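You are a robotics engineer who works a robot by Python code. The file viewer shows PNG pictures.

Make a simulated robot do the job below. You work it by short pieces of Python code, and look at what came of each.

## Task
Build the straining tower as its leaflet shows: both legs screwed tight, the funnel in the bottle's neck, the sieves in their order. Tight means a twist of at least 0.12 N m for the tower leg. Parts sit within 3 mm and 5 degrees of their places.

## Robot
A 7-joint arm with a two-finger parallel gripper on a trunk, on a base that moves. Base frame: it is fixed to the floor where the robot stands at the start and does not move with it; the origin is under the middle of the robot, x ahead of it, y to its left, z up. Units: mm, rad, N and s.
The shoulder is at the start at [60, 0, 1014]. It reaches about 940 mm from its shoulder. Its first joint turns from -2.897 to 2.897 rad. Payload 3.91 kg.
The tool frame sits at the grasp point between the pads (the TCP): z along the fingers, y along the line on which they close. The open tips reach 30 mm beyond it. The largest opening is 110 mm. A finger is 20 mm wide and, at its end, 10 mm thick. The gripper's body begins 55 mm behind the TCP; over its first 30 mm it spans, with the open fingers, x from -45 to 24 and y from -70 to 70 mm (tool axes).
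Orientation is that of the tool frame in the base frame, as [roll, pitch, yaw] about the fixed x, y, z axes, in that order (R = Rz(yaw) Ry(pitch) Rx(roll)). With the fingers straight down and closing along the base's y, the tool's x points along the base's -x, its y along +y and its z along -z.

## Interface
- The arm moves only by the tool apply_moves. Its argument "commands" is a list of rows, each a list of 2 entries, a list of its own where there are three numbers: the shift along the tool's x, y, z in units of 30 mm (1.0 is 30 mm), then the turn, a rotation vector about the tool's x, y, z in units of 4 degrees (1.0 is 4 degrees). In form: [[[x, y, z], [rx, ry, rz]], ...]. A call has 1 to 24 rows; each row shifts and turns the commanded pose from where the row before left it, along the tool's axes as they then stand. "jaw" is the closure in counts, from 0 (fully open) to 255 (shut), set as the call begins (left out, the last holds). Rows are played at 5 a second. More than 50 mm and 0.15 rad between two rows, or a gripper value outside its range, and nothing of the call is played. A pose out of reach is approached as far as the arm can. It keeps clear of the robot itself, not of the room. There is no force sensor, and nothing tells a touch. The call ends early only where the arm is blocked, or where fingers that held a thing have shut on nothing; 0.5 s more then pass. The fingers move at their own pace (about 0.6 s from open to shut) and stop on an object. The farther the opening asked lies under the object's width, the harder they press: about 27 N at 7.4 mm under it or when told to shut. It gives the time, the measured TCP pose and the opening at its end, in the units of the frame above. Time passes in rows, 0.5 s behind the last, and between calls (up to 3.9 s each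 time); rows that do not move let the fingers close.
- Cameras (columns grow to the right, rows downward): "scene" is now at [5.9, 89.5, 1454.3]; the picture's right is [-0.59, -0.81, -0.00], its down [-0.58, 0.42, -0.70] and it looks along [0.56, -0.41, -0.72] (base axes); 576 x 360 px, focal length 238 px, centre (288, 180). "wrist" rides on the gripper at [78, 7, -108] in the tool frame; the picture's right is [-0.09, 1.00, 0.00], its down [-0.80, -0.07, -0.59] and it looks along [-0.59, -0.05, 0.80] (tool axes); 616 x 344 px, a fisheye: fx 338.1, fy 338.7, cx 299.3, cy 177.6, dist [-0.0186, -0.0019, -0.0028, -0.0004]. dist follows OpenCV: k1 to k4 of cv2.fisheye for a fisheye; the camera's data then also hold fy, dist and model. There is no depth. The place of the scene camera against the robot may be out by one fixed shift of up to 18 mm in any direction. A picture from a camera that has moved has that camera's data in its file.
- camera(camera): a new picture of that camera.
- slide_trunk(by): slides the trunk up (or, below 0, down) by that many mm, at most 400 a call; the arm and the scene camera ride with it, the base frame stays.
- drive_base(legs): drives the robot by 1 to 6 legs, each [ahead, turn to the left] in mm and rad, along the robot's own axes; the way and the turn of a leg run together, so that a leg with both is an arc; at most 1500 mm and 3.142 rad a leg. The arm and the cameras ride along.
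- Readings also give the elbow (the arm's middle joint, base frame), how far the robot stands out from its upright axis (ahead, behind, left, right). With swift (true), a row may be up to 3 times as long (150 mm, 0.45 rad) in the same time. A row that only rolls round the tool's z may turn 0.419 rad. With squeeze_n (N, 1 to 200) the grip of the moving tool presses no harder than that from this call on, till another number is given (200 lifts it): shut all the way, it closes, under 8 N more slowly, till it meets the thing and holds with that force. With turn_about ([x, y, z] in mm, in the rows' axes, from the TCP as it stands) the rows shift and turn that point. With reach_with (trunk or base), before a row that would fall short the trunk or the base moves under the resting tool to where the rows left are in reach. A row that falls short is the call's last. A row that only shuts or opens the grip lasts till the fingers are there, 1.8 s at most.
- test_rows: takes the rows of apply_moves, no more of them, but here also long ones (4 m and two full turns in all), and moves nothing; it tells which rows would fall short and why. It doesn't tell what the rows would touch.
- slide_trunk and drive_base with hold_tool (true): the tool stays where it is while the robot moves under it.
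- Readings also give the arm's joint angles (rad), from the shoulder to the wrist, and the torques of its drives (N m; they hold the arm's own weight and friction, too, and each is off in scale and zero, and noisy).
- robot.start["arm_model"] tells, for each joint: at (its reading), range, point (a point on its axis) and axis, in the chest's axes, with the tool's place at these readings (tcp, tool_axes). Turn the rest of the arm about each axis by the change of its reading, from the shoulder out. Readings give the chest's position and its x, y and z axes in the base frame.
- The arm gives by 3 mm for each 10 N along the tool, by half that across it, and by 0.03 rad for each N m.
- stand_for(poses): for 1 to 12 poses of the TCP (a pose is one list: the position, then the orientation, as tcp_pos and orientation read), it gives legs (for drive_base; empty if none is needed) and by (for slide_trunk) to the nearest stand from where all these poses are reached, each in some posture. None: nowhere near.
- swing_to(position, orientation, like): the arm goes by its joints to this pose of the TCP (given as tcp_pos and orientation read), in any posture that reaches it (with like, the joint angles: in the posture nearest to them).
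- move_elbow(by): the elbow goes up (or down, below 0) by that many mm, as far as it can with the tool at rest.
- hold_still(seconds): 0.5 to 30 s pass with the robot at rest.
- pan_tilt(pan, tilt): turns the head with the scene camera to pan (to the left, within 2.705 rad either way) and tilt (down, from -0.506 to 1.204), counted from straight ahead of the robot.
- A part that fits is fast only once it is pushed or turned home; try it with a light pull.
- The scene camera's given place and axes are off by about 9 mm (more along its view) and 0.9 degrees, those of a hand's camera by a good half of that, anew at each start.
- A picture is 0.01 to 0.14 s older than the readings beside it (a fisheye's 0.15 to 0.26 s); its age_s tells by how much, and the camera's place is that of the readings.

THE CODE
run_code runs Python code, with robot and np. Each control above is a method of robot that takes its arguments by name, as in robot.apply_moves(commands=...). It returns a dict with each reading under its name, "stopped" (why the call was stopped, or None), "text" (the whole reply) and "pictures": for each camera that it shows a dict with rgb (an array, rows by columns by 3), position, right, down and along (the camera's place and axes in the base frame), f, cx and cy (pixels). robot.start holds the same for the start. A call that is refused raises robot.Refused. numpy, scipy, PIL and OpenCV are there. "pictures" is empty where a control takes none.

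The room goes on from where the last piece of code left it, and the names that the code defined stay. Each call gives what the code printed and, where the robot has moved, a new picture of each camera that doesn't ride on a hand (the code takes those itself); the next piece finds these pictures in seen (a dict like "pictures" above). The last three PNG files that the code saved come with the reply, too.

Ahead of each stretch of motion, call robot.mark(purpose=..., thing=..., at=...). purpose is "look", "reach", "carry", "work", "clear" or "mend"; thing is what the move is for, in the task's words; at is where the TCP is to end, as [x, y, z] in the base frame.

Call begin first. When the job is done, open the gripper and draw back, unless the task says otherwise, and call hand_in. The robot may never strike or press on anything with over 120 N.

Request:
begin()

```text
The code runs in /workdir/runs/start0.
t: 0.0
tcp_pos: [99.9, -419.2, 1080.0]
orientation: [-3.141, -0.001, -3.141]
width: 109.9
joint angles: [-0.515, -0.536, -1.593, 1.847, -0.555, 1.323, -0.932]
joint torques: [-0.13, 8.99, 4.48, -7.37, -0.06, 0.02, -0.03]
elbow: [-87.8, -129.9, 1339.6]
trunk travel left (down, up): [-459.0, 151.0]
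robot x, y, heading: [-3.6, 0.5, -0.002]
stands out: [250.0, 250.0, 258.0, 489.0]
chest position: [-0.9, 0.1, 1013.2]
chest axes: [[1.0, 0.0, 0.0], [0.0, 1.0, 0.0001], [0.0, -0.0001, 1.0]]
head pan, tilt: [-0.632, 0.799]
at 0 s; pictures: scene
```

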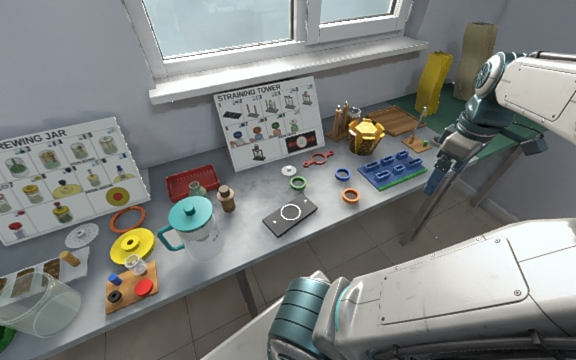

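```python
from PIL import Image
import cv2, json
s=robot.start
for k,v in s.items():
    if k not in('pictures','text'): print(k,v)
p=s['pictures']['scene']
print({k:v for k,v in p.items() if k!='rgb'})
im=Image.fromarray(p['rgb'])
im.resize((1728,1080),Image.LANCZOS).save('a.png')
im.crop((200,60,460,250)).resize((1560,1140),Image.LANCZOS).save('b.png')
w=robot.camera(camera='wrist')
print(w['text'])
pw=w['pictures']['wrist']
print({k:v for k,v in pw.items() if k!='rgb'})
Image.fromarray(pw['rgb']).resize((1232,688),Image.LANCZOS).save('c.png')
```

```text
stopped None
t 0.0
tcp_pos [99.9, -419.2, 1080.0]
orientation [-3.141, -0.001, -3.141]
width 109.9
joint angles [-0.515, -0.536, -1.593, 1.847, -0.555, 1.323, -0.932]
joint torques [-0.13, 8.99, 4.48, -7.37, -0.06, 0.02, -0.03]
elbow [-87.8, -129.9, 1339.6]
trunk travel left (down, up) [-459.0, 151.0]
robot x, y, heading [-3.6, 0.5, -0.002]
stands out [250.0, 250.0, 258.0, 489.0]
chest position [-0.9, 0.1, 1013.2]
chest axes [[1.0, 0.0, 0.0], [0.0, 1.0, 0.0001], [0.0, -0.0001, 1.0]]
head pan, tilt [-0.632, 0.799]
arm_model {'at': [-0.51417, -0.53547, -1.59349, 1.84691, -0.55414, 1.32279, -0.93218], 'range': [[-2.86234, 2.86234], [-1.46608, 2.05949], [-2.56563, 2.56563], [0.03491, 2.56563], [-2.86234, 2.86234], [-2.00713, 2.00713], [-3.00197, 3.00197]], 'point': [[60.0, 0.1, -159.9], [60.0, 0.1, 0.1], [9.4, -28.5, 98.1], [-90.8, -128.5, 326.4], [-37.4, -233.9, 330.1], [100.1, -419.2, 271.7], [100.1, -419.2, 201.7]], 'axis': [[0.0, -0.0001, -1.0], [-0.4918, 0.8707, 0.0], [-0.4443, -0.2509, 0.86], [0.7598, 0.4032, 0.5101], [0.5778, -0.7784, -0.2455], [0.8029, 0.5961, -0.0001], [0.0, -0.0001, -1.0]], 'slides': [False, False, False, False, False, False, False], 'tcp': [100.1, -419.2, 66.7], 'tool_axes': [[-1.0, -0.0001, 0.0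], [-0.0001, 1.0, -0.0001], [0.0, -0.0001, -1.0]]}
{'position': array([   5.9,   89.5, 1454.3]), 'right': array([-5.907e-01, -8.069e-01, -1.000e-04]), 'down': array([-0.5783,  0.4234, -0.6973]), 'along': array([ 0.5627, -0.4119, -0.7168]), 'f': 237.9, 'cx': 288.0, 'cy': 180.0, 'age_s': 0.09}
taken
{'position': array([  22.3, -412.1, 1188.4]), 'right': array([8.830e-02, 9.961e-01, 8.000e-04]), 'down': array([ 0.8011, -0.0715,  0.5941]), 'along': array([ 0.5919, -0.0518, -0.8044]), 'f': 338.1, 'cx': 299.3, 'cy': 177.6, 'fy': 338.7, 'dist': array([-0.0186, -0.0019, -0.0028, -0.0004]), 'model': 'fisheye', 'age_s': 0.17}
at 0 s; pictures: a.png, b.png, c.png
```

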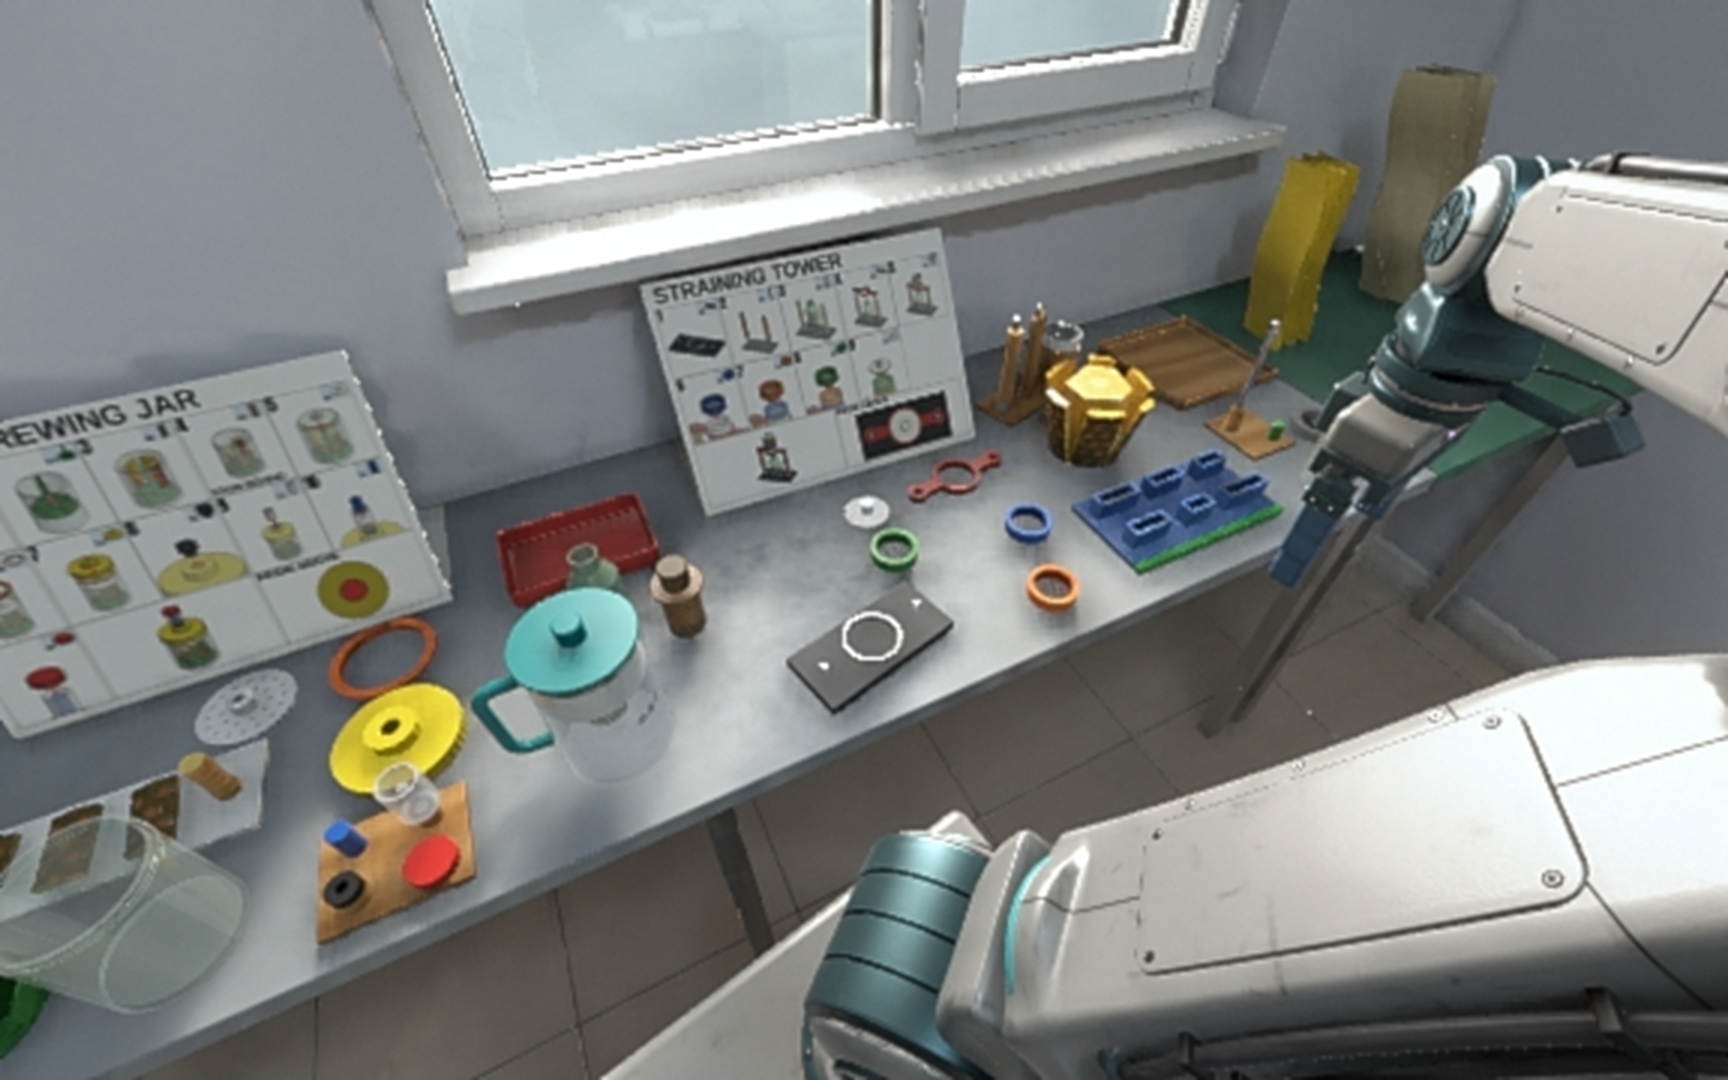

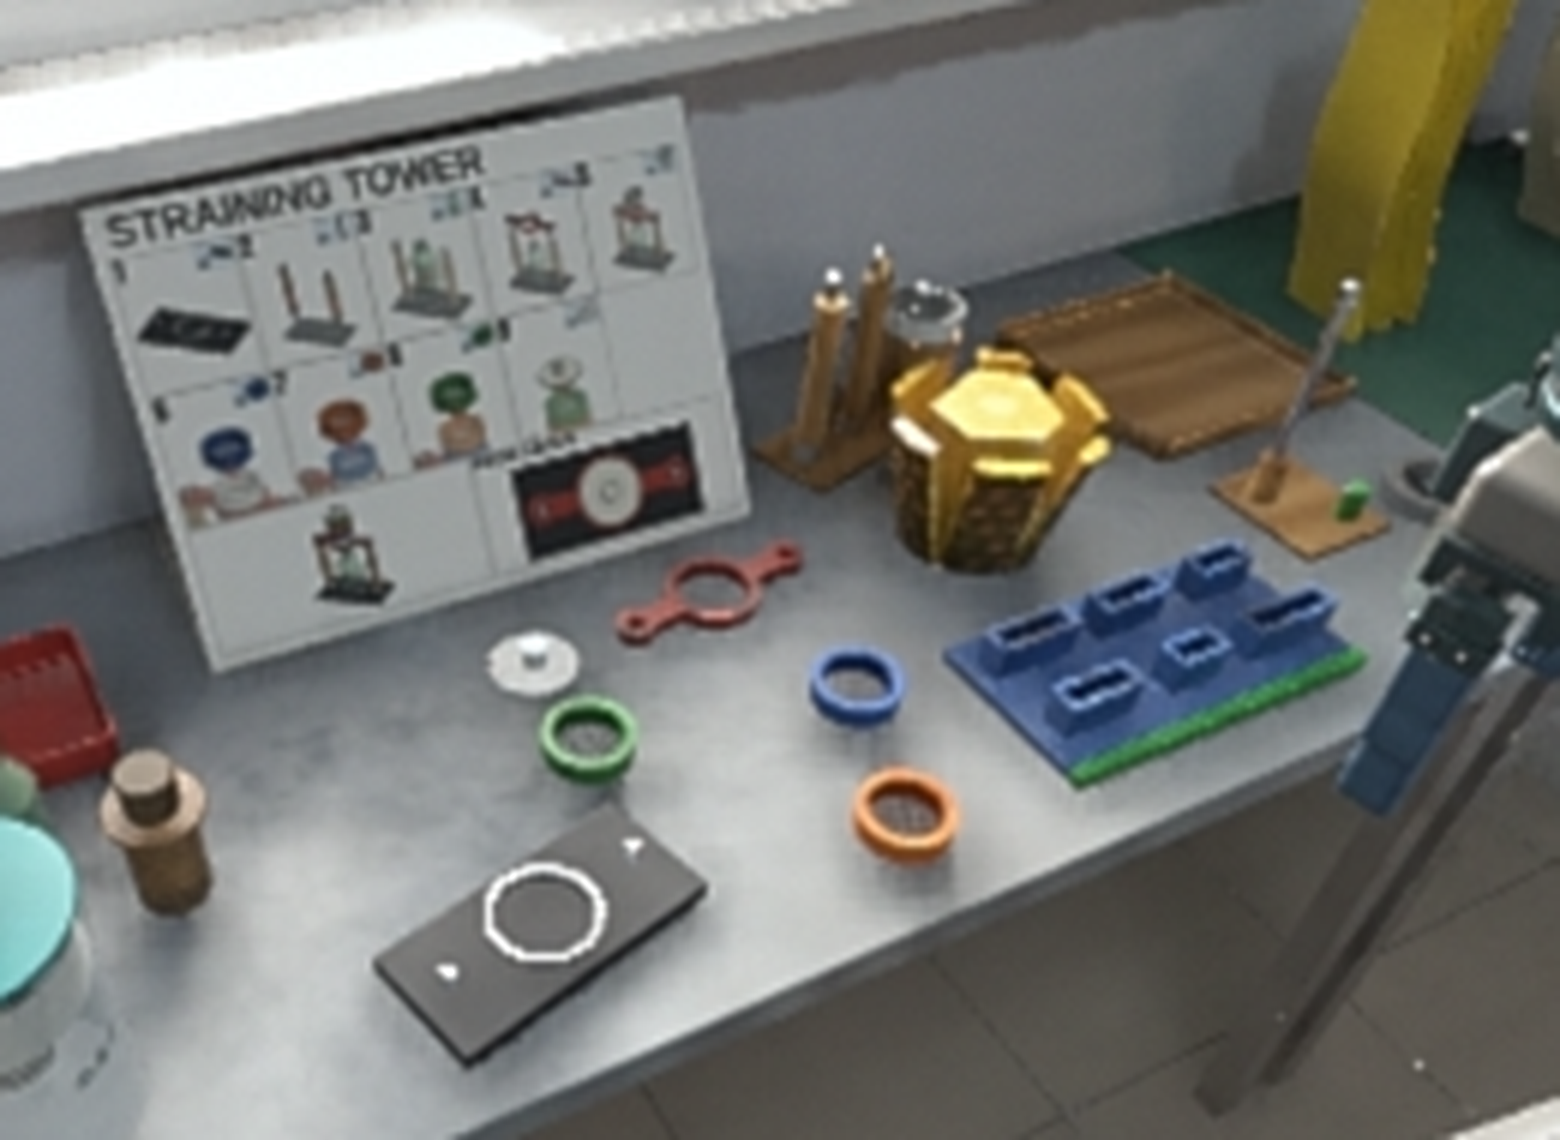

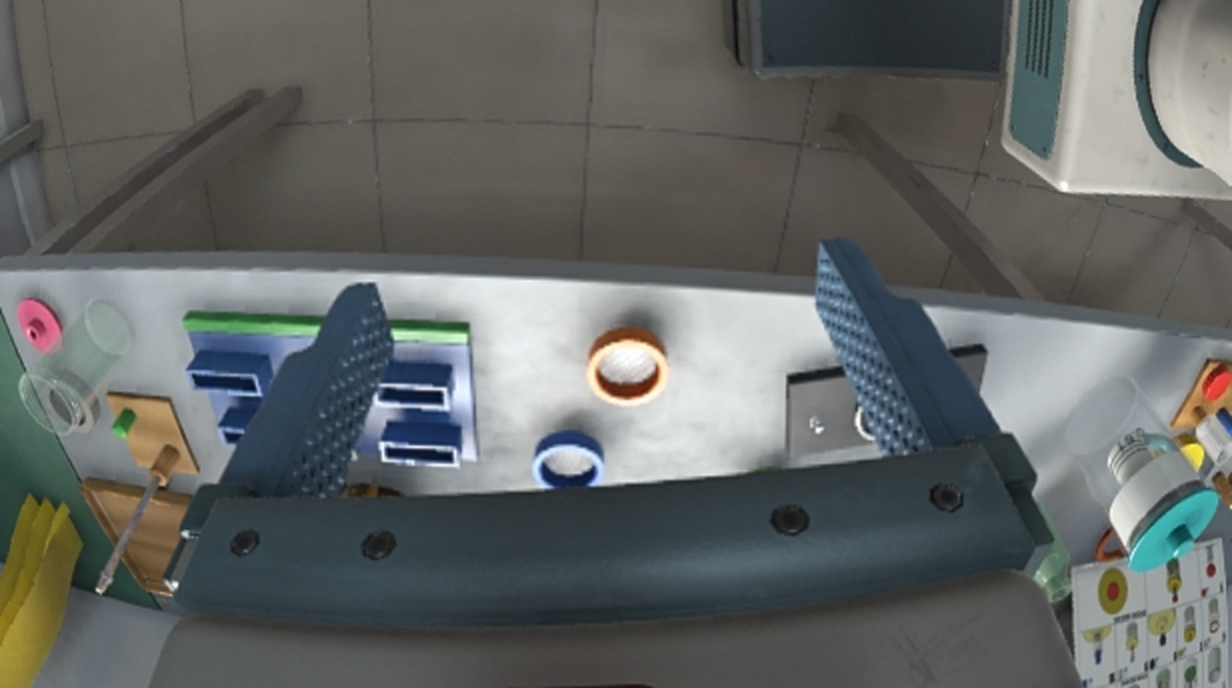

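```python
from scipy.spatial.transform import Rotation as Rot
from scipy.optimize import least_squares
def camR(p): 
    M=np.stack([p['right'],p['down'],p['along']],1).astype(float)
    U,S,Vt=np.linalg.svd(M); return U@Vt
def ray(p,u,v):
    if p.get('model')=='fisheye':
        x=(u-p['cx'])/p['f']; y=(v-p['cy'])/p['fy']; td=np.hypot(x,y); k=p['dist']; th=td
        for i in range(20):
            th=td/(1+k[0]*th**2+k[1]*th**4+k[2]*th**6+k[3]*th**8)
        d=np.array([np.sin(th)*x/max(td,1e-9),np.sin(th)*y/max(td,1e-9),np.cos(th)])
    else:
        d=np.array([(u-p['cx'])/p['f'],(v-p['cy'])/p['f'],1.]); d/=np.linalg.norm(d)
    return np.array(p['position'],float),camR(p)@d
def proj(p,X):
    X=np.atleast_2d(np.array(X,float)); c=(X-p['position'])@camR(p)
    if p.get('model')=='fisheye':
        r=np.hypot(c[:,0],c[:,1]); th=np.arctan2(r,c[:,2]); k=p['dist']
        td=th*(1+k[0]*th**2+k[1]*th**4+k[2]*th**6+k[3]*th**8); r=np.maximum(r,1e-9)
        o=np.stack([p['cx']+p['f']*td*c[:,0]/r,p['cy']+p['fy']*td*c[:,1]/r],1)
    else:
        o=np.stack([p['cx']+p['f']*c[:,0]/c[:,2],p['cy']+p['f']*c[:,1]/c[:,2]],1)
    return o
def onz(p,u,v,z):
    o,d=ray(p,u,v); return o+d*(z-o[2])/d[2]
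def tri(obs):
    A=np.zeros((3,3));b=np.zeros(3);rs=[]
    for p,u,v in obs:
        o,d=ray(p,u,v);M=np.eye(3)-np.outer(d,d);A+=M;b+=M@o;rs.append((o,M))
    X=np.linalg.solve(A,b)
    return X.round(1),[round(float(np.linalg.norm(M@(X-o))),1) for o,M in rs]
from PIL import ImageDraw
def crop(p,box,sc,name,pts=None,grid=10,rot=False):
    im=Image.fromarray(p['rgb']).crop(box); im=im.resize((im.width*sc,im.height*sc),Image.BICUBIC)
    d=ImageDraw.Draw(im)
    if grid:
        for x in range((box[0]//grid+1)*grid,box[2],grid):
            X=(x-box[0]+.5)*sc; d.line([X,0,X,8],fill='yellow'); d.text((X+2,8),str(x),fill='yellow')
        for y in range((box[1]//grid+1)*grid,box[3],grid):
            Y=(y-box[1]+.5)*sc; d.line([0,Y,8,Y],fill='yellow'); d.text((10,Y-5),str(y),fill='yellow')
    if pts is not None:
        for u,v in pts:
            X=(u-box[0]+.5)*sc;Y=(v-box[1]+.5)*sc; d.ellipse([X-1.5,Y-1.5,X+1.5,Y+1.5],fill='red')
    if rot: im=im.rotate(180)
    im.save(name)
S0=p;W0=pw
print('orange',tri([(S0,350.6,195),(W0,313.5,184.5)]))
print('blue',tri([(S0,342.3,172.8),(W0,284.3,233)]))
print('stud R',tri([(S0,305,200.5),(W0,408,212)]))
print('corner',tri([(S0,317.5,207),(W0,393.5,192)]))
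print('corner2',tri([(S0,277.5,236),(W0,493,178)]))
print('green strip',tri([(S0,380,188.5),(W0,234,166)]))
# average several scene frames
ims=[robot.camera(camera='scene')['pictures']['scene']['rgb'].astype(float) for i in range(6)]
print([np.abs(i-ims[0]).mean() for i in ims])
S0a=dict(S0);S0a['rgb']=np.mean(ims,0).round().astype(np.uint8)
crop(S0a,(205,70,335,180),11,'a.png')
crop(S0a,(315,85,445,180),11,'b.png')
crop(S0a,(155,155,325,265),9,'c.png')
```

```text
orange (array([ 319.8, -418.1,  806.2]), [1.9, 1.9])
blue (array([ 415.2, -472.1,  808.4]), [3.9, 3.9])
stud R (array([ 394.7, -270.1,  804.1]), [4.6, 4.6])
corner (array([ 356.2, -295. ,  792.7]), [1.8, 1.8])
corner2 (array([ 344.7, -117.9,  792.2]), [1.3, 1.3])
green strip (array([ 276.6, -525.6,  808.6]), [2.3, 2.3])
[np.float64(0.0), np.float64(0.8074813528806585), np.float64(0.807542438271605), np.float64(0.8076099537037037), np.float64(0.805955825617284), np.float64(0.8066534850823045)]
at 0 s; pictures: a.png, b.png, c.png
```

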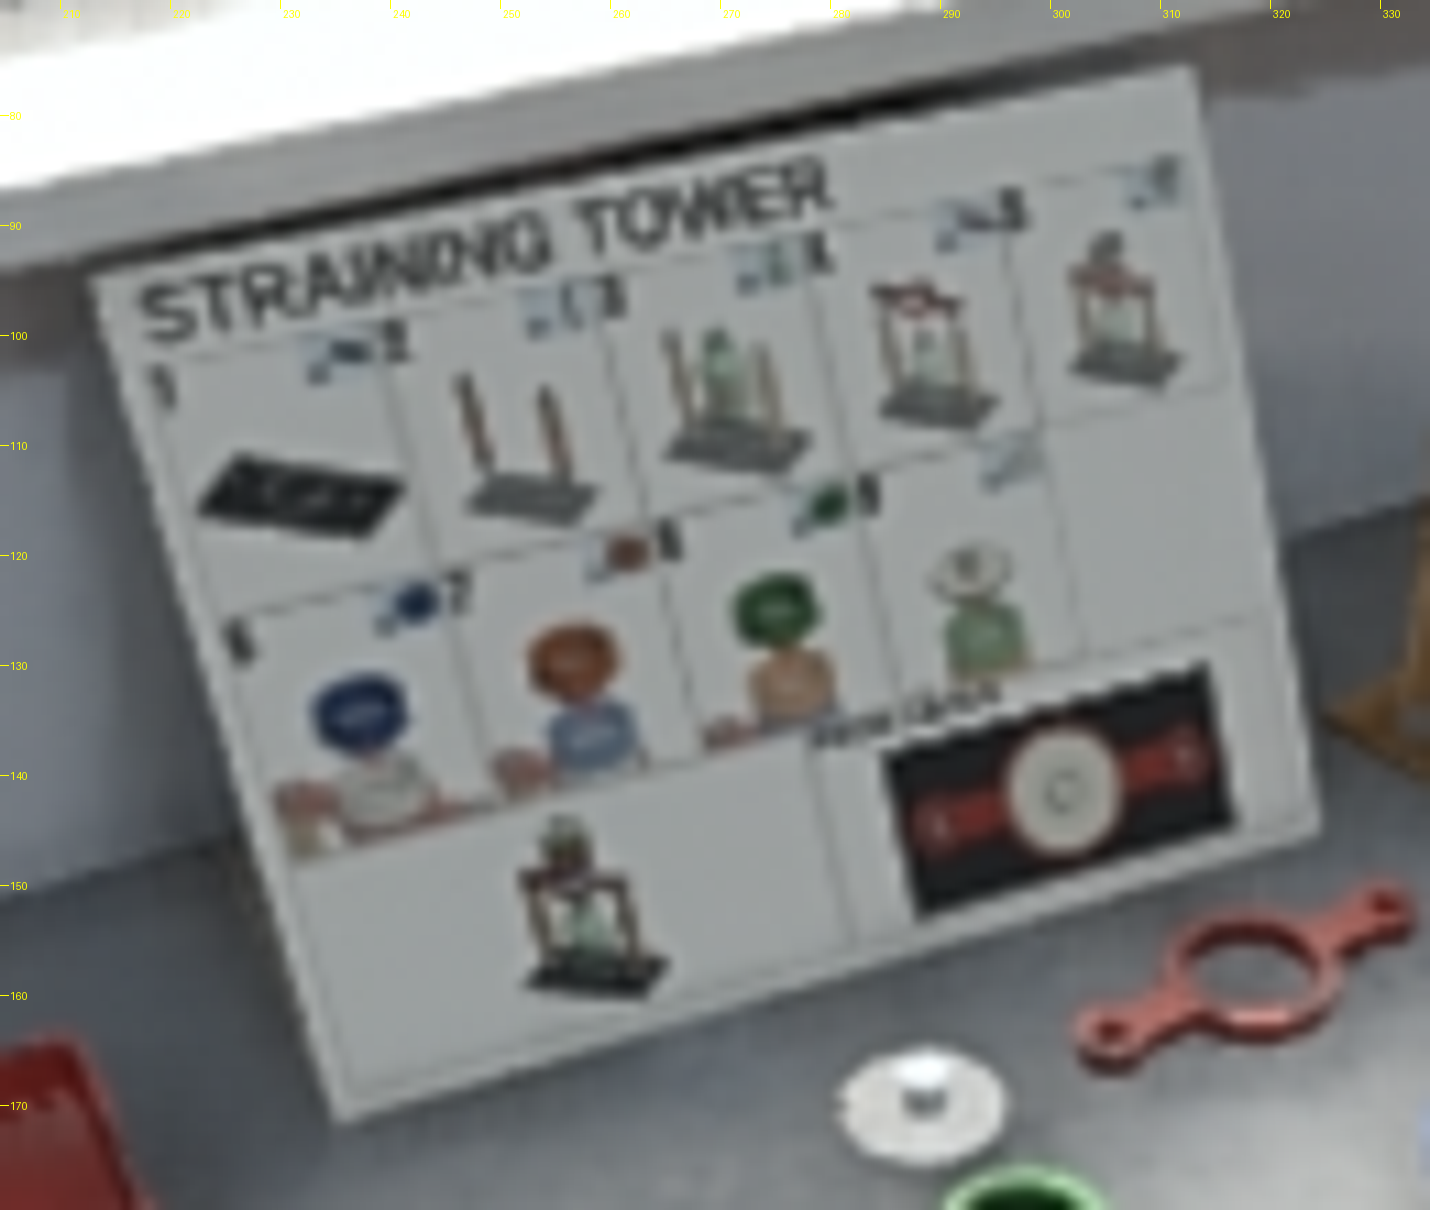

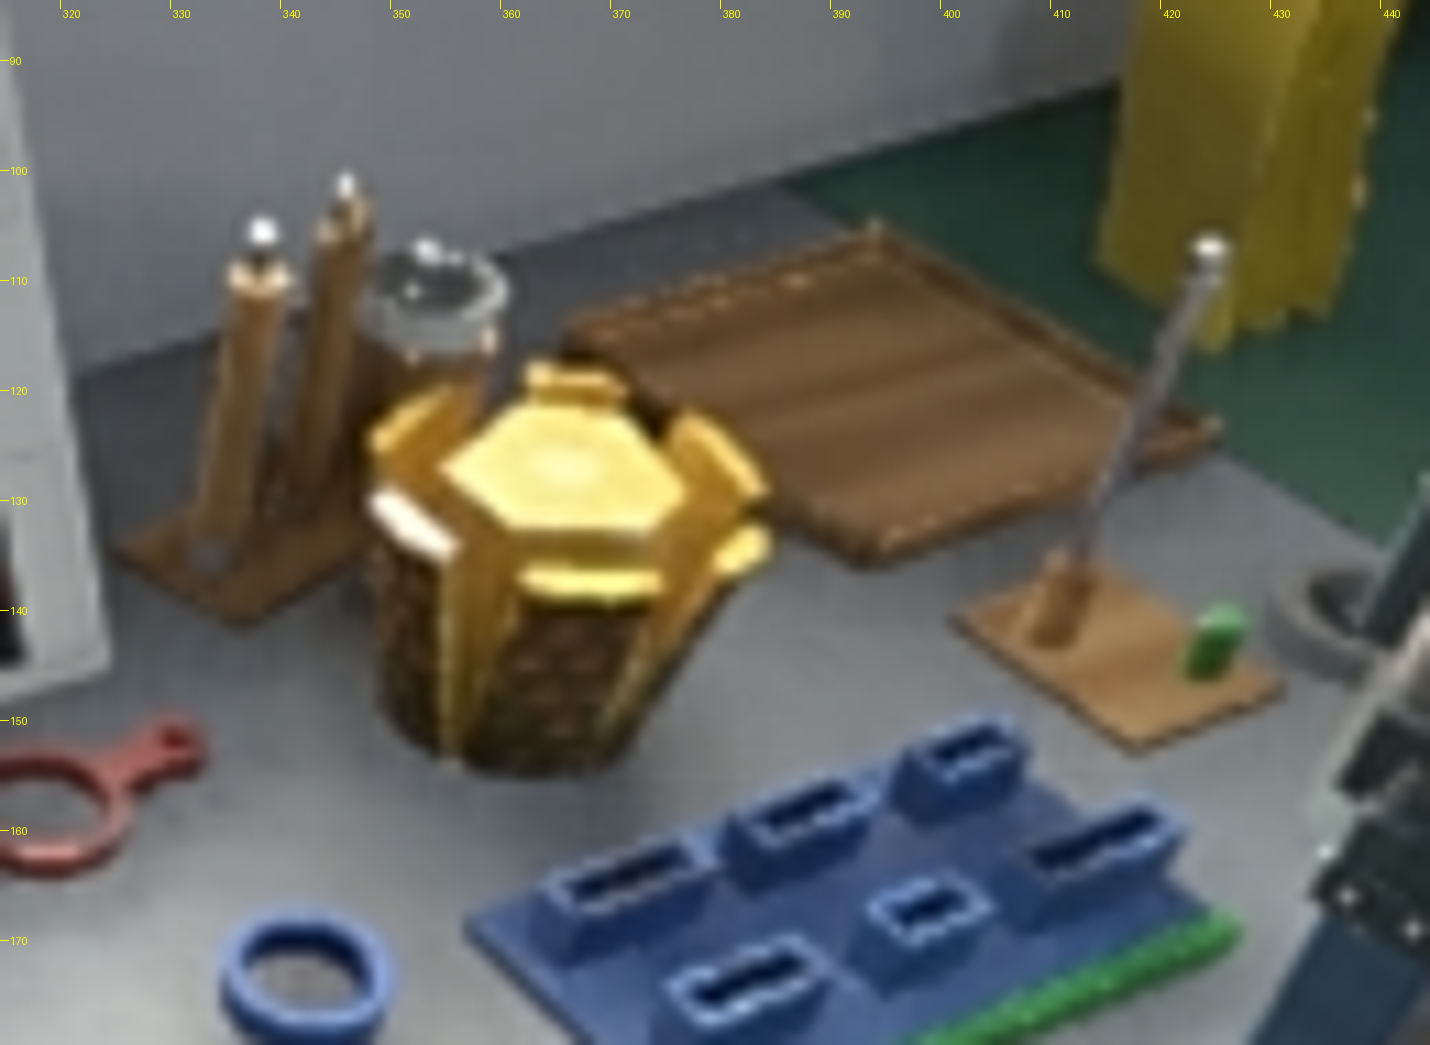

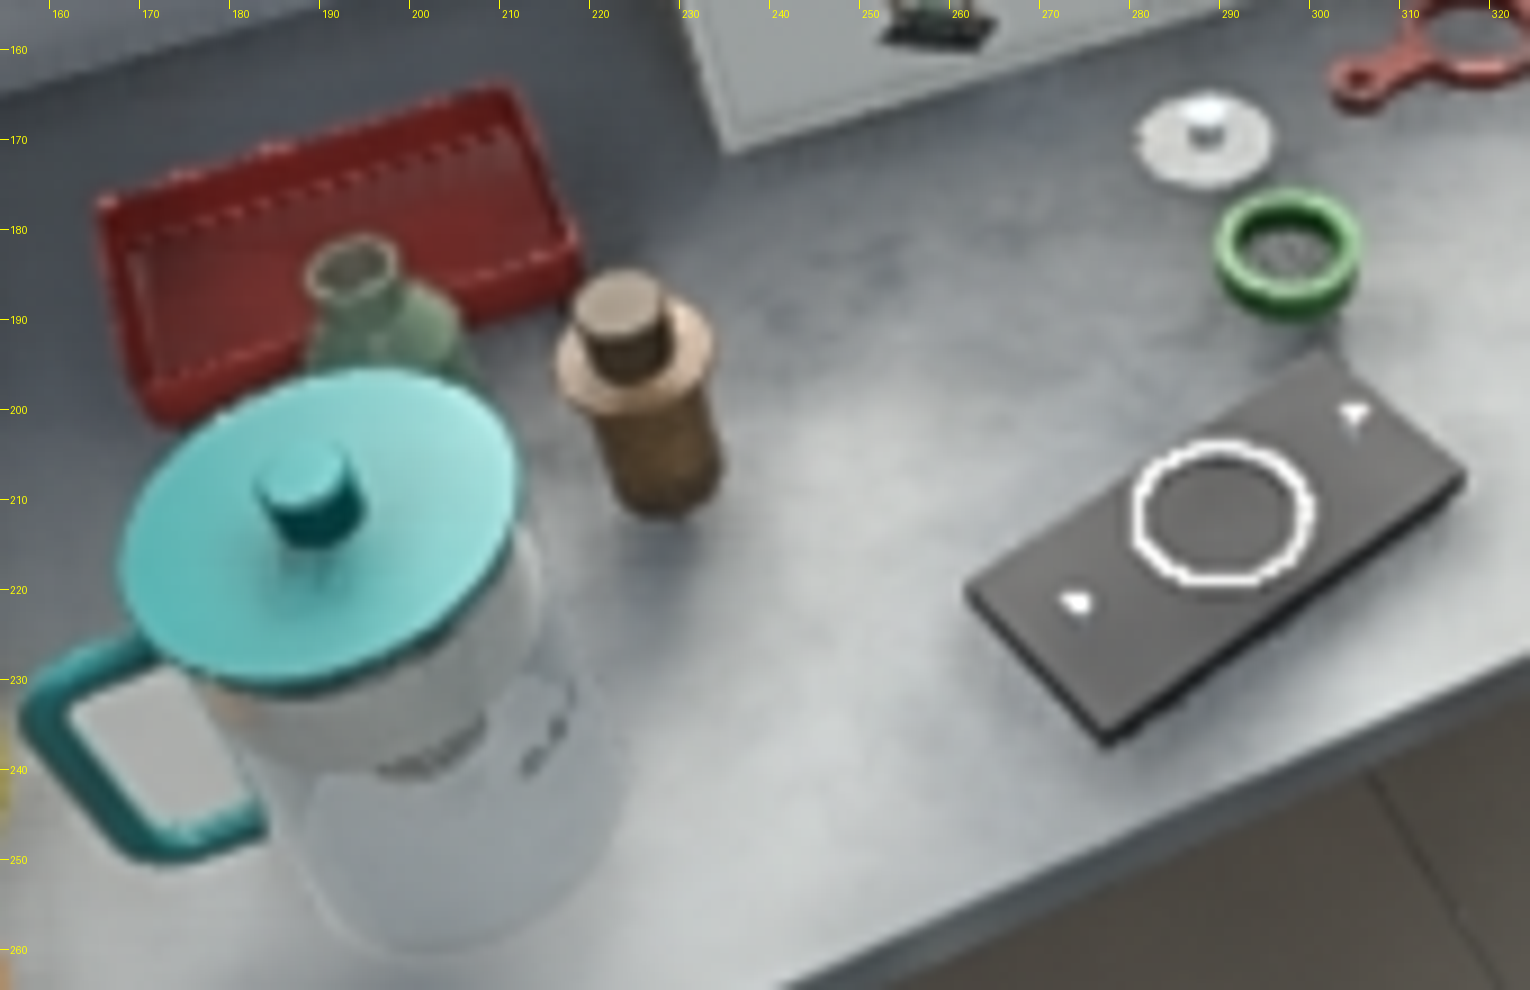

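```python
np.set_printoptions(suppress=True,precision=2,linewidth=160)
zt=785
def vert(p,bot,top,zb):
    B=onz(p,*bot,zb); o,d=ray(p,*top)
    t=(d[:2]@(B[:2]-o[:2]))/(d[:2]@d[:2]); return B,(o+d*t)
for n,(u,v,z) in dict(studL=(274,221.3,800),studR=(305,200.3,800),ringC=(290.2,211.3,800),c1=(262,220,797),c2=(277.6,236,797),c3=(317.5,207,797),c4=(301.5,193,797),
  green=(297.3,182,805),orange=(350.6,195,805),blue=(342.3,172.8,805),lid=(288.4,170,790),brL=(305.5,163.2,793),brR=(330.5,151.8,793),
  leafBL=(235.3,171.5,785),leafBR=(324.5,145,785),rack1=(325,134.5,790),rack2=(336.5,141.5,790),gold=(361,148,785),mill=(228.5,206.5,785),jug=(205,246,785),
  edge1=(240,264,785),edge2=(324,227.5,785),edge3=(440,178,785),wall1=(206,150,785),wall2=(385,101,785),tray1=(172,202,785),tray2=(219,186,785)).items():
    print(n,onz(S0,u,v,z))
print('leg1',vert(S0,(333.5,135.5),(338.3,105.5),792))
print('leg2',vert(S0,(341,131),(346,101.3),792))
print('gold',vert(S0,(361,148),(366,127),785))
print('mill',vert(S0,(228.5,206.5),(223.3,188),785))
print('jug',vert(S0,(205,246),(188,207.5),785))
print('bottle',vert(S0,(202,205),(193.5,184.5),785))
crop(W0,(380,150,616,344),6,'a.png')
crop(W0,(250,150,350,260),10,'b.png')
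```

```text
studL [ 394.08 -137.66  800.  ]
studR [ 403.01 -275.8   800.  ]
ringC [ 395.27 -204.76  800.  ]
c1 [ 423.62 -109.49  797.  ]
c2 [ 343.45 -117.13  797.  ]
c3 [ 355.9  -293.58  797.  ]
c4 [ 439.16 -288.85  797.  ]
green [ 486.38 -305.72  805.  ]
orange [ 322.37 -420.46  805.  ]
blue [ 421.58 -478.77  805.  ]
lid [ 572.18 -327.01  790.  ]
brL [ 560.76 -406.95  793.  ]
brR [ 554.16 -542.69  793.  ]
leafBL [ 696.85 -150.67  785.  ]
leafBR [ 613.05 -562.12  785.  ]
rack1 [ 667.95 -614.58  790.  ]
rack2 [ 595.33 -619.86  790.  ]
gold [ 499.26 -680.18  785.  ]
mill [550.17 -47.74 785.  ]
jug [453.24  80.03 785.  ]
edge1 [337.91  20.31 785.  ]
edge2 [ 285.69 -261.9   785.  ]
edge3 [ 184.9  -786.93  785.  ]
wall1 [ 899.18 -109.69  785.  ]
wall2 [  714.73 -1126.36   785.  ]
tray1 [688.93 107.26 785.  ]
tray2 [661.62 -62.85 785.  ]
leg1 (array([ 636.07, -639.51,  792.  ]), array([ 636.52, -639.11,  946.46]))
leg2 (array([ 641.69, -694.93,  792.  ]), array([ 643.7 , -693.29,  946.04]))
gold (array([ 499.26, -680.18,  785.  ]), array([ 501.95, -678.45,  894.91]))
mill (array([550.17, -47.74, 785.  ]), array([550.04, -48.24, 882.1 ]))
jug (array([453.24,  80.03, 785.  ]), array([453.08,  75.23, 975.15]))
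bottle (array([612.03,  25.38, 785.  ]), array([612.02,  25.27, 891.7 ]))
at 0 s; pictures: a.png, b.png
```

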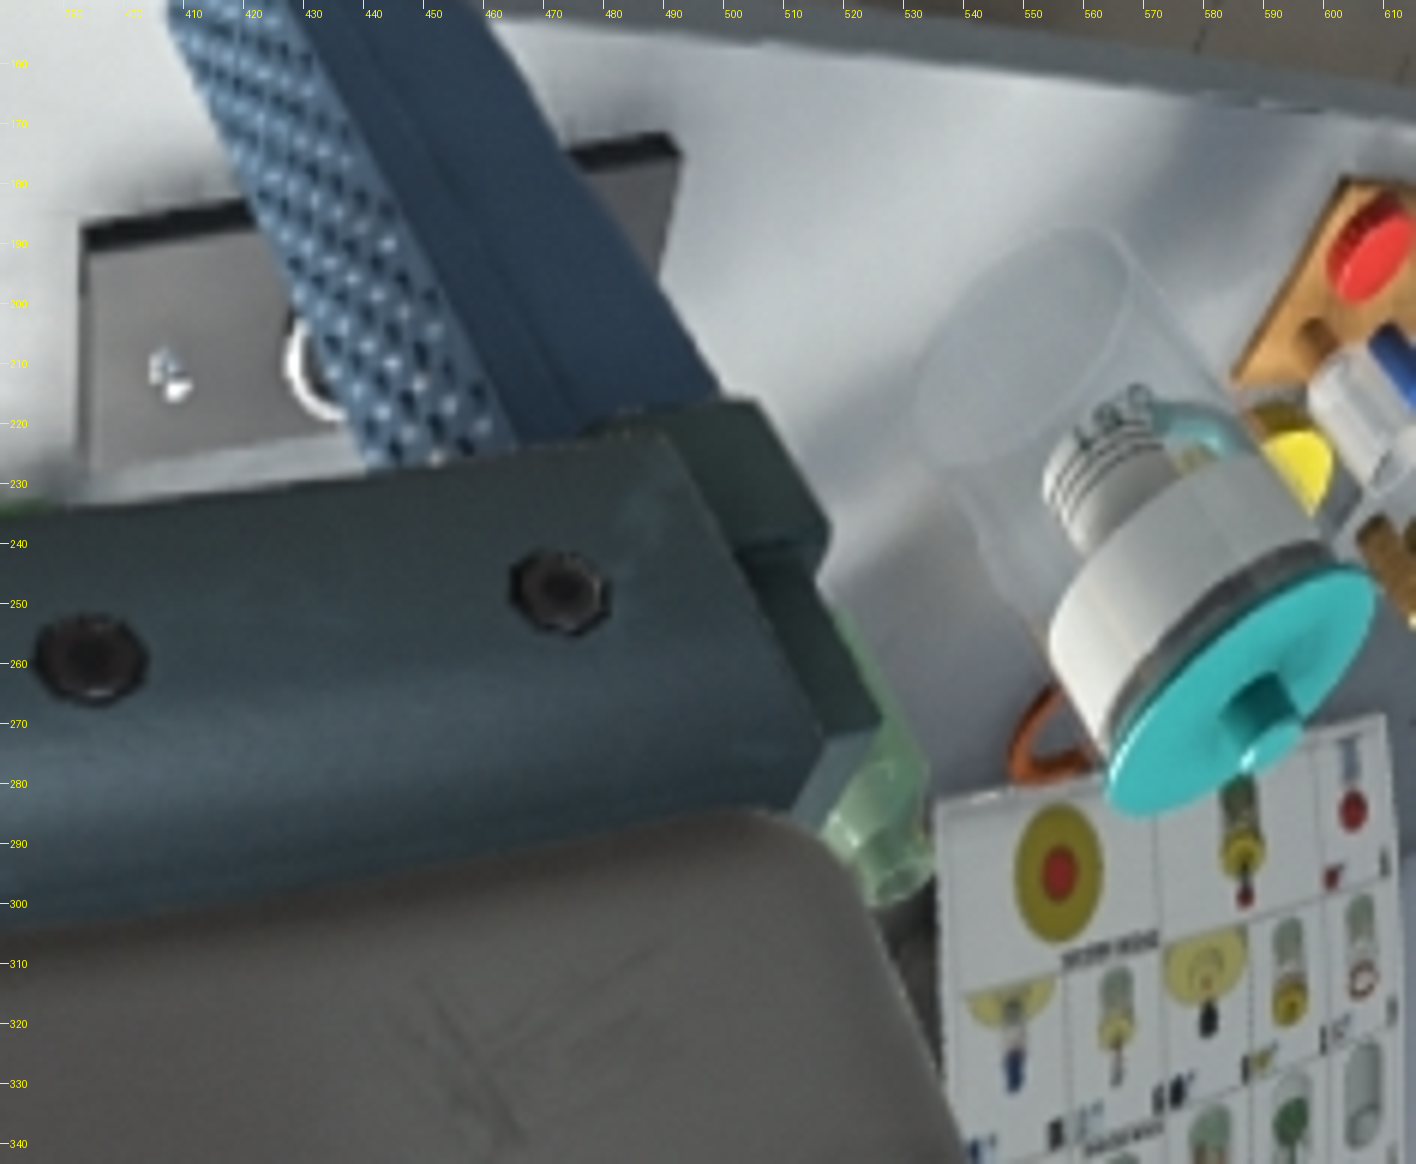

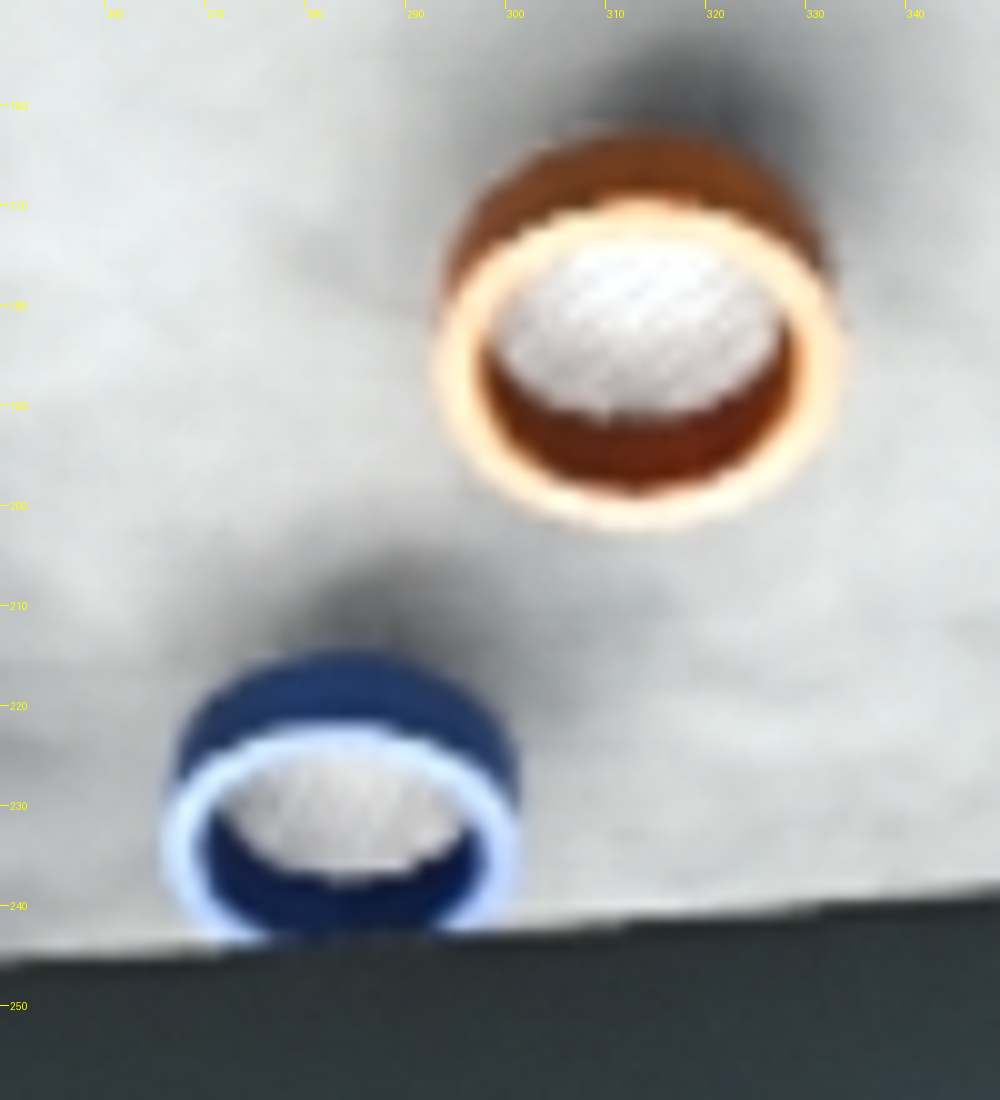

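```python
am=robot.start['arm_model']
AT=np.array(am['at']);PT=np.array(am['point']);AX=np.array(am['axis']);AX/=np.linalg.norm(AX,axis=1)[:,None];RG=np.array(am['range'])
TCP0=np.array(am['tcp']);R0=np.array(am['tool_axes']).T
def fk(q,full=False):
    R=np.eye(3);t=np.zeros(3);pts=[]
    for i in range(7):
        pts.append(R@PT[i]+t)
        Ri=Rot.from_rotvec(AX[i]*(q[i]-AT[i])).as_matrix()
        t=t+R@(PT[i]-Ri@PT[i]);R=R@Ri
    if full: return R@TCP0+t,R@R0,np.array(pts)
    return R@TCP0+t,R@R0
print(fk(np.zeros(7),True))
for e in (0.035,0.2,0.4,0.6,0.8,1.0,2.3,2.565):
    q=np.zeros(7);q[3]=e;P=fk(q,True)[2];print(e,np.linalg.norm(P[5]-P[1]))
for z in (853,830,800): print('chest corner',z,onz(W0,530,96,z),onz(W0,610,97,z),onz(W0,532,2,z))
for z in (760,720,680): print('chest low corner',z,onz(W0,502,73,z))
for z in (200,250,300): print('base corner',z,onz(W0,378,38,z),onz(W0,500,38,z))
print('table leg floor',onz(W0,422,60,0),onz(W0,146,46,0),onz(W0,127,47,0),onz(S0,403,244,0))
print('edge W',onz(W0,300,140,785),onz(W0,500,157,785),onz(W0,100,133,785))
dn=[np.pi,0,np.pi]
print(robot.stand_for(poses=[[636,-639,930]+dn,[642,-694,1050]+dn,[650,-750,890]+dn,[650,-750,1020]+dn,[612,25,880]+dn,[612,25,1000]+dn,[322,-420,800]+dn,[398,-205,1050]+dn,[398,-205,880]+dn]))
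```

```text
(array([ 59.82,   0.12, 935.  ]), array([[ 1.,  0., -0.],
       [-0.,  1.,  0.],
       [ 0., -0.,  1.]]), array([[  60.  ,    0.1 , -159.9 ],
       [  59.99,    0.1 ,    0.1 ],
       [  60.  ,    0.09,  114.04],
       [  97.8 ,    0.12,  380.  ],
       [  59.93,    0.1 ,  491.98],
       [  59.86,    0.07,  730.  ],
       [  59.85,    0.09,  800.  ]]))
0.035 731.1108607431674
0.2 733.819013429154
0.4 730.4211569657114
0.6 719.7374016827534
0.8 701.8750526631075
1.0 677.0135931416025
2.3 368.308292098902
2.565 281.6099927427101
chest corner 853 [ 168.29 -134.25  853.  ] [161.41  42.29 853.  ] [  48.88 -152.21  853.  ]
chest corner 830 [ 178.3  -115.19  830.  ] [170.95  73.45 830.  ] [  50.7  -134.39  830.  ]
chest corner 800 [191.36 -90.34 800.  ] [183.39 114.09 800.  ] [  53.08 -111.15  800.  ]
chest low corner 760 [ 172.19 -122.68  760.  ]
chest low corner 720 [186.18 -95.66 720.  ]
chest low corner 680 [200.18 -68.64 680.  ]
base corner 200 [ 257.85 -197.52  200.  ] [243.12 228.67 200.  ]
base corner 250 [ 245.93 -208.37  250.  ] [231.95 196.26 250.  ]
base corner 300 [ 234.02 -219.23  300.  ] [220.78 163.84 300.  ]
table leg floor [392.49  18.01   0.  ] [  231.25 -1010.59     0.  ] [  216.74 -1093.84     0.  ] [  201.39 -1016.84     0.  ]
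edge W [ 255.25 -431.45  785.  ] [ 306.77 -110.24  785.  ] [ 207.15 -735.73  785.  ]
{'stopped': None, 'text': 'legs: None\nby: None', 'legs': None, 'by': None, 'pictures': {}}
at 0 s; pictures: scene
```

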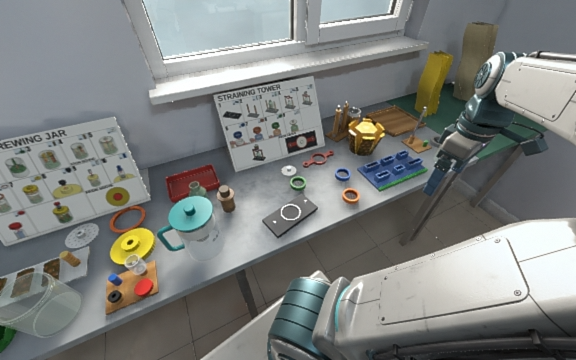

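```python
robot.mark(purpose="look",thing="the way to the stand at the straining tower's parts",at=[100,-419,1080])
r=robot.pan_tilt(pan=-2.0,tilt=0.85)
print(r['text'])
S1=robot.camera(camera='scene')['pictures']['scene']
print({k:v for k,v in S1.items() if k!='rgb'})
Image.fromarray(S1['rgb']).resize((1440,900),Image.LANCZOS).save('a.png')
```

```text
t: 1.9
tcp_pos: [100.0, -419.2, 1080.0]
orientation: [-3.141, -0.001, -3.141]
width: 109.9
joint angles: [-0.515, -0.536, -1.593, 1.847, -0.555, 1.323, -0.932]
joint torques: [0.04, 9.1, 4.52, -7.4, -0.07, 0.01, -0.04]
elbow: [-87.8, -129.9, 1339.6]
trunk travel left (down, up): [-459.0, 151.0]
robot x, y, heading: [-3.6, 0.5, -0.002]
stands out: [250.0, 250.0, 258.0, 489.0]
chest position: [-0.9, 0.1, 1013.2]
chest axes: [[1.0, 0.0, 0.0], [0.0, 1.0, 0.0001], [0.0, -0.0001, 1.0]]
head pan, tilt: [-1.998, 0.85]
{'position': array([-117.4,   60.3, 1449.2]), 'right': array([-0.91,  0.42,  0.  ]), 'down': array([ 0.31,  0.68, -0.66]), 'along': array([-0.27, -0.6 , -0.75]), 'f': 237.9, 'cx': 288.0, 'cy': 180.0, 'age_s': 0.096}
at 2 s; pictures: scene, a.png
```

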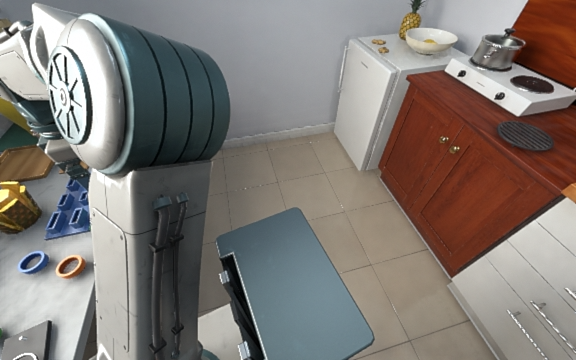

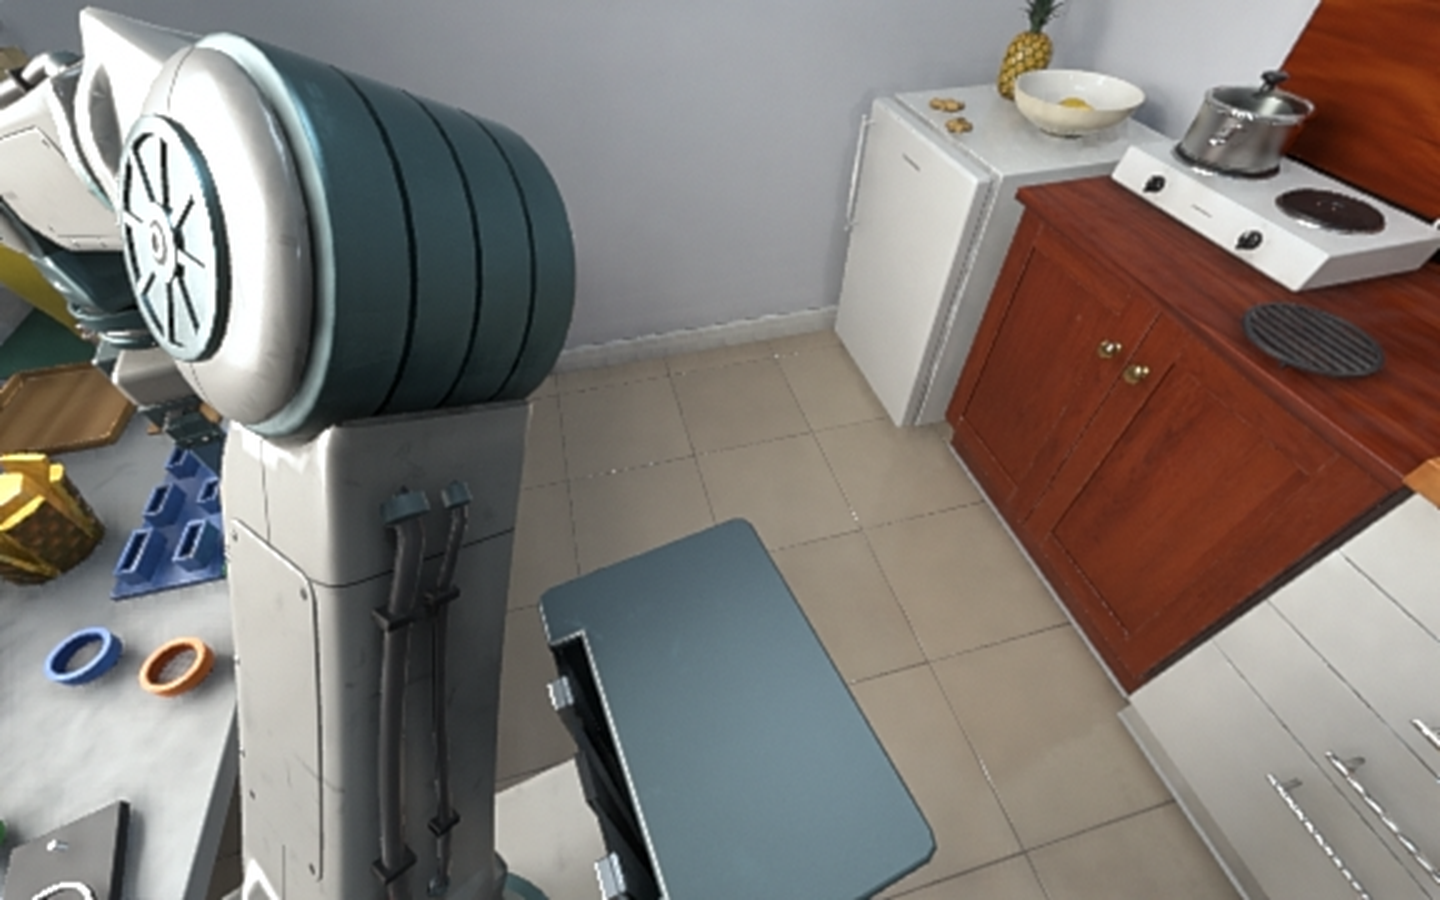

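```python
for u,v,z in [(380,172,0),(449,286,0),(408,77,880),(562,192,880),(362,170,0),(495,358,0)]: print(onz(S1,u,v,z))
for z in (860,880,900): print('funnel',onz(S0,354,110.5,z))
print('bottle',tri([(S0,193.5,184.5),(W0,527,296)]))
print('jug knob',tri([(S0,188,207.5),(W0,591,273.5)]))
print('orange',tri([(S0,350.6,195),(W0,313.5,185.8),(S1,70,266)]))
```

```text
[-1381.    -858.14     0.  ]
[-1157.45    40.57    -0.  ]
[-1176.96  -777.93   880.  ]
[-1064.23    -2.93   880.  ]
[-1258.16  -939.57     0.  ]
[-1085.5    378.05     0.  ]
funnel [ 663.56 -790.16  860.  ]
funnel [ 641.43 -760.56  880.  ]
funnel [ 619.3  -730.95  900.  ]
bottle (array([612. ,  26.8, 884.1]), [5.9, 5.9])
jug knob (array([458.6,  76.8, 960.3]), [6.4, 6.4])
orange (array([ 320.8, -417.9,  805.7]), [1.7, 0.4, 1.4])
at 2 s; pictures: none, as the robot has not moved
```

```python
robot.mark(purpose="reach",thing="the stand in reach of all the tower's parts",at=[85,-808,1080])
r=robot.drive_base(legs=[[0,-1.55],[385,0],[0,1.50]])
print(r['text'])
if not r['stopped']:
    robot.mark(purpose="look",thing="the leaflet and the tower's parts",at=r['tcp_pos'])
    r=robot.pan_tilt(pan=-0.12,tilt=0.85)
def snap(cam,n=4):
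    ps=[robot.camera(camera=cam)['pictures'][cam] for i in range(n)]
    P=dict(ps[-1]);P['rgb']=np.mean([q['rgb'].astype(float) for q in ps],0).round().astype(np.uint8);return P
S2=snap('scene');W2=snap('wrist');R2=r
print({k:v for k,v in S2.items() if k!='rgb'})
Image.fromarray(S2['rgb']).resize((1728,1080),Image.LANCZOS).save('a.png')
```

```text
t: 10.8
tcp_pos: [-408.0, -529.7, 1079.3]
orientation: [3.141, 0.0, 1.676]
width: 109.9
joint angles: [-0.515, -0.536, -1.593, 1.847, -0.555, 1.323, -0.932]
joint torques: [-0.11, 9.13, 4.55, -7.34, -0.06, 0.03, -0.02]
elbow: [-136.7, -311.5, 1340.7]
trunk travel left (down, up): [-459.0, 151.0]
robot x, y, heading: [-1.8, -383.2, -1.465]
stands out: [256.0, 250.0, 258.0, 490.0]
chest position: [-0.7, -385.8, 1012.8]
chest axes: [[0.104, -0.9946, 0.0], [0.9946, 0.104, 0.0001], [-0.0001, 0.0, 1.0]]
head pan, tilt: [-1.998, 0.85]
stopped in leg 3: the robot was blocked (the scanner: something stands in the base's way); the commanded pose is now the measured one
{'position': array([  47.5, -264. , 1449.2]), 'right': array([0.32, 0.95, 0.  ]), 'down': array([ 0.71, -0.24, -0.66]), 'along': array([-0.63,  0.21, -0.75]), 'f': 237.9, 'cx': 288.0, 'cy': 180.0, 'age_s': 0.101}
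at 11 s; pictures: scene, a.png
```

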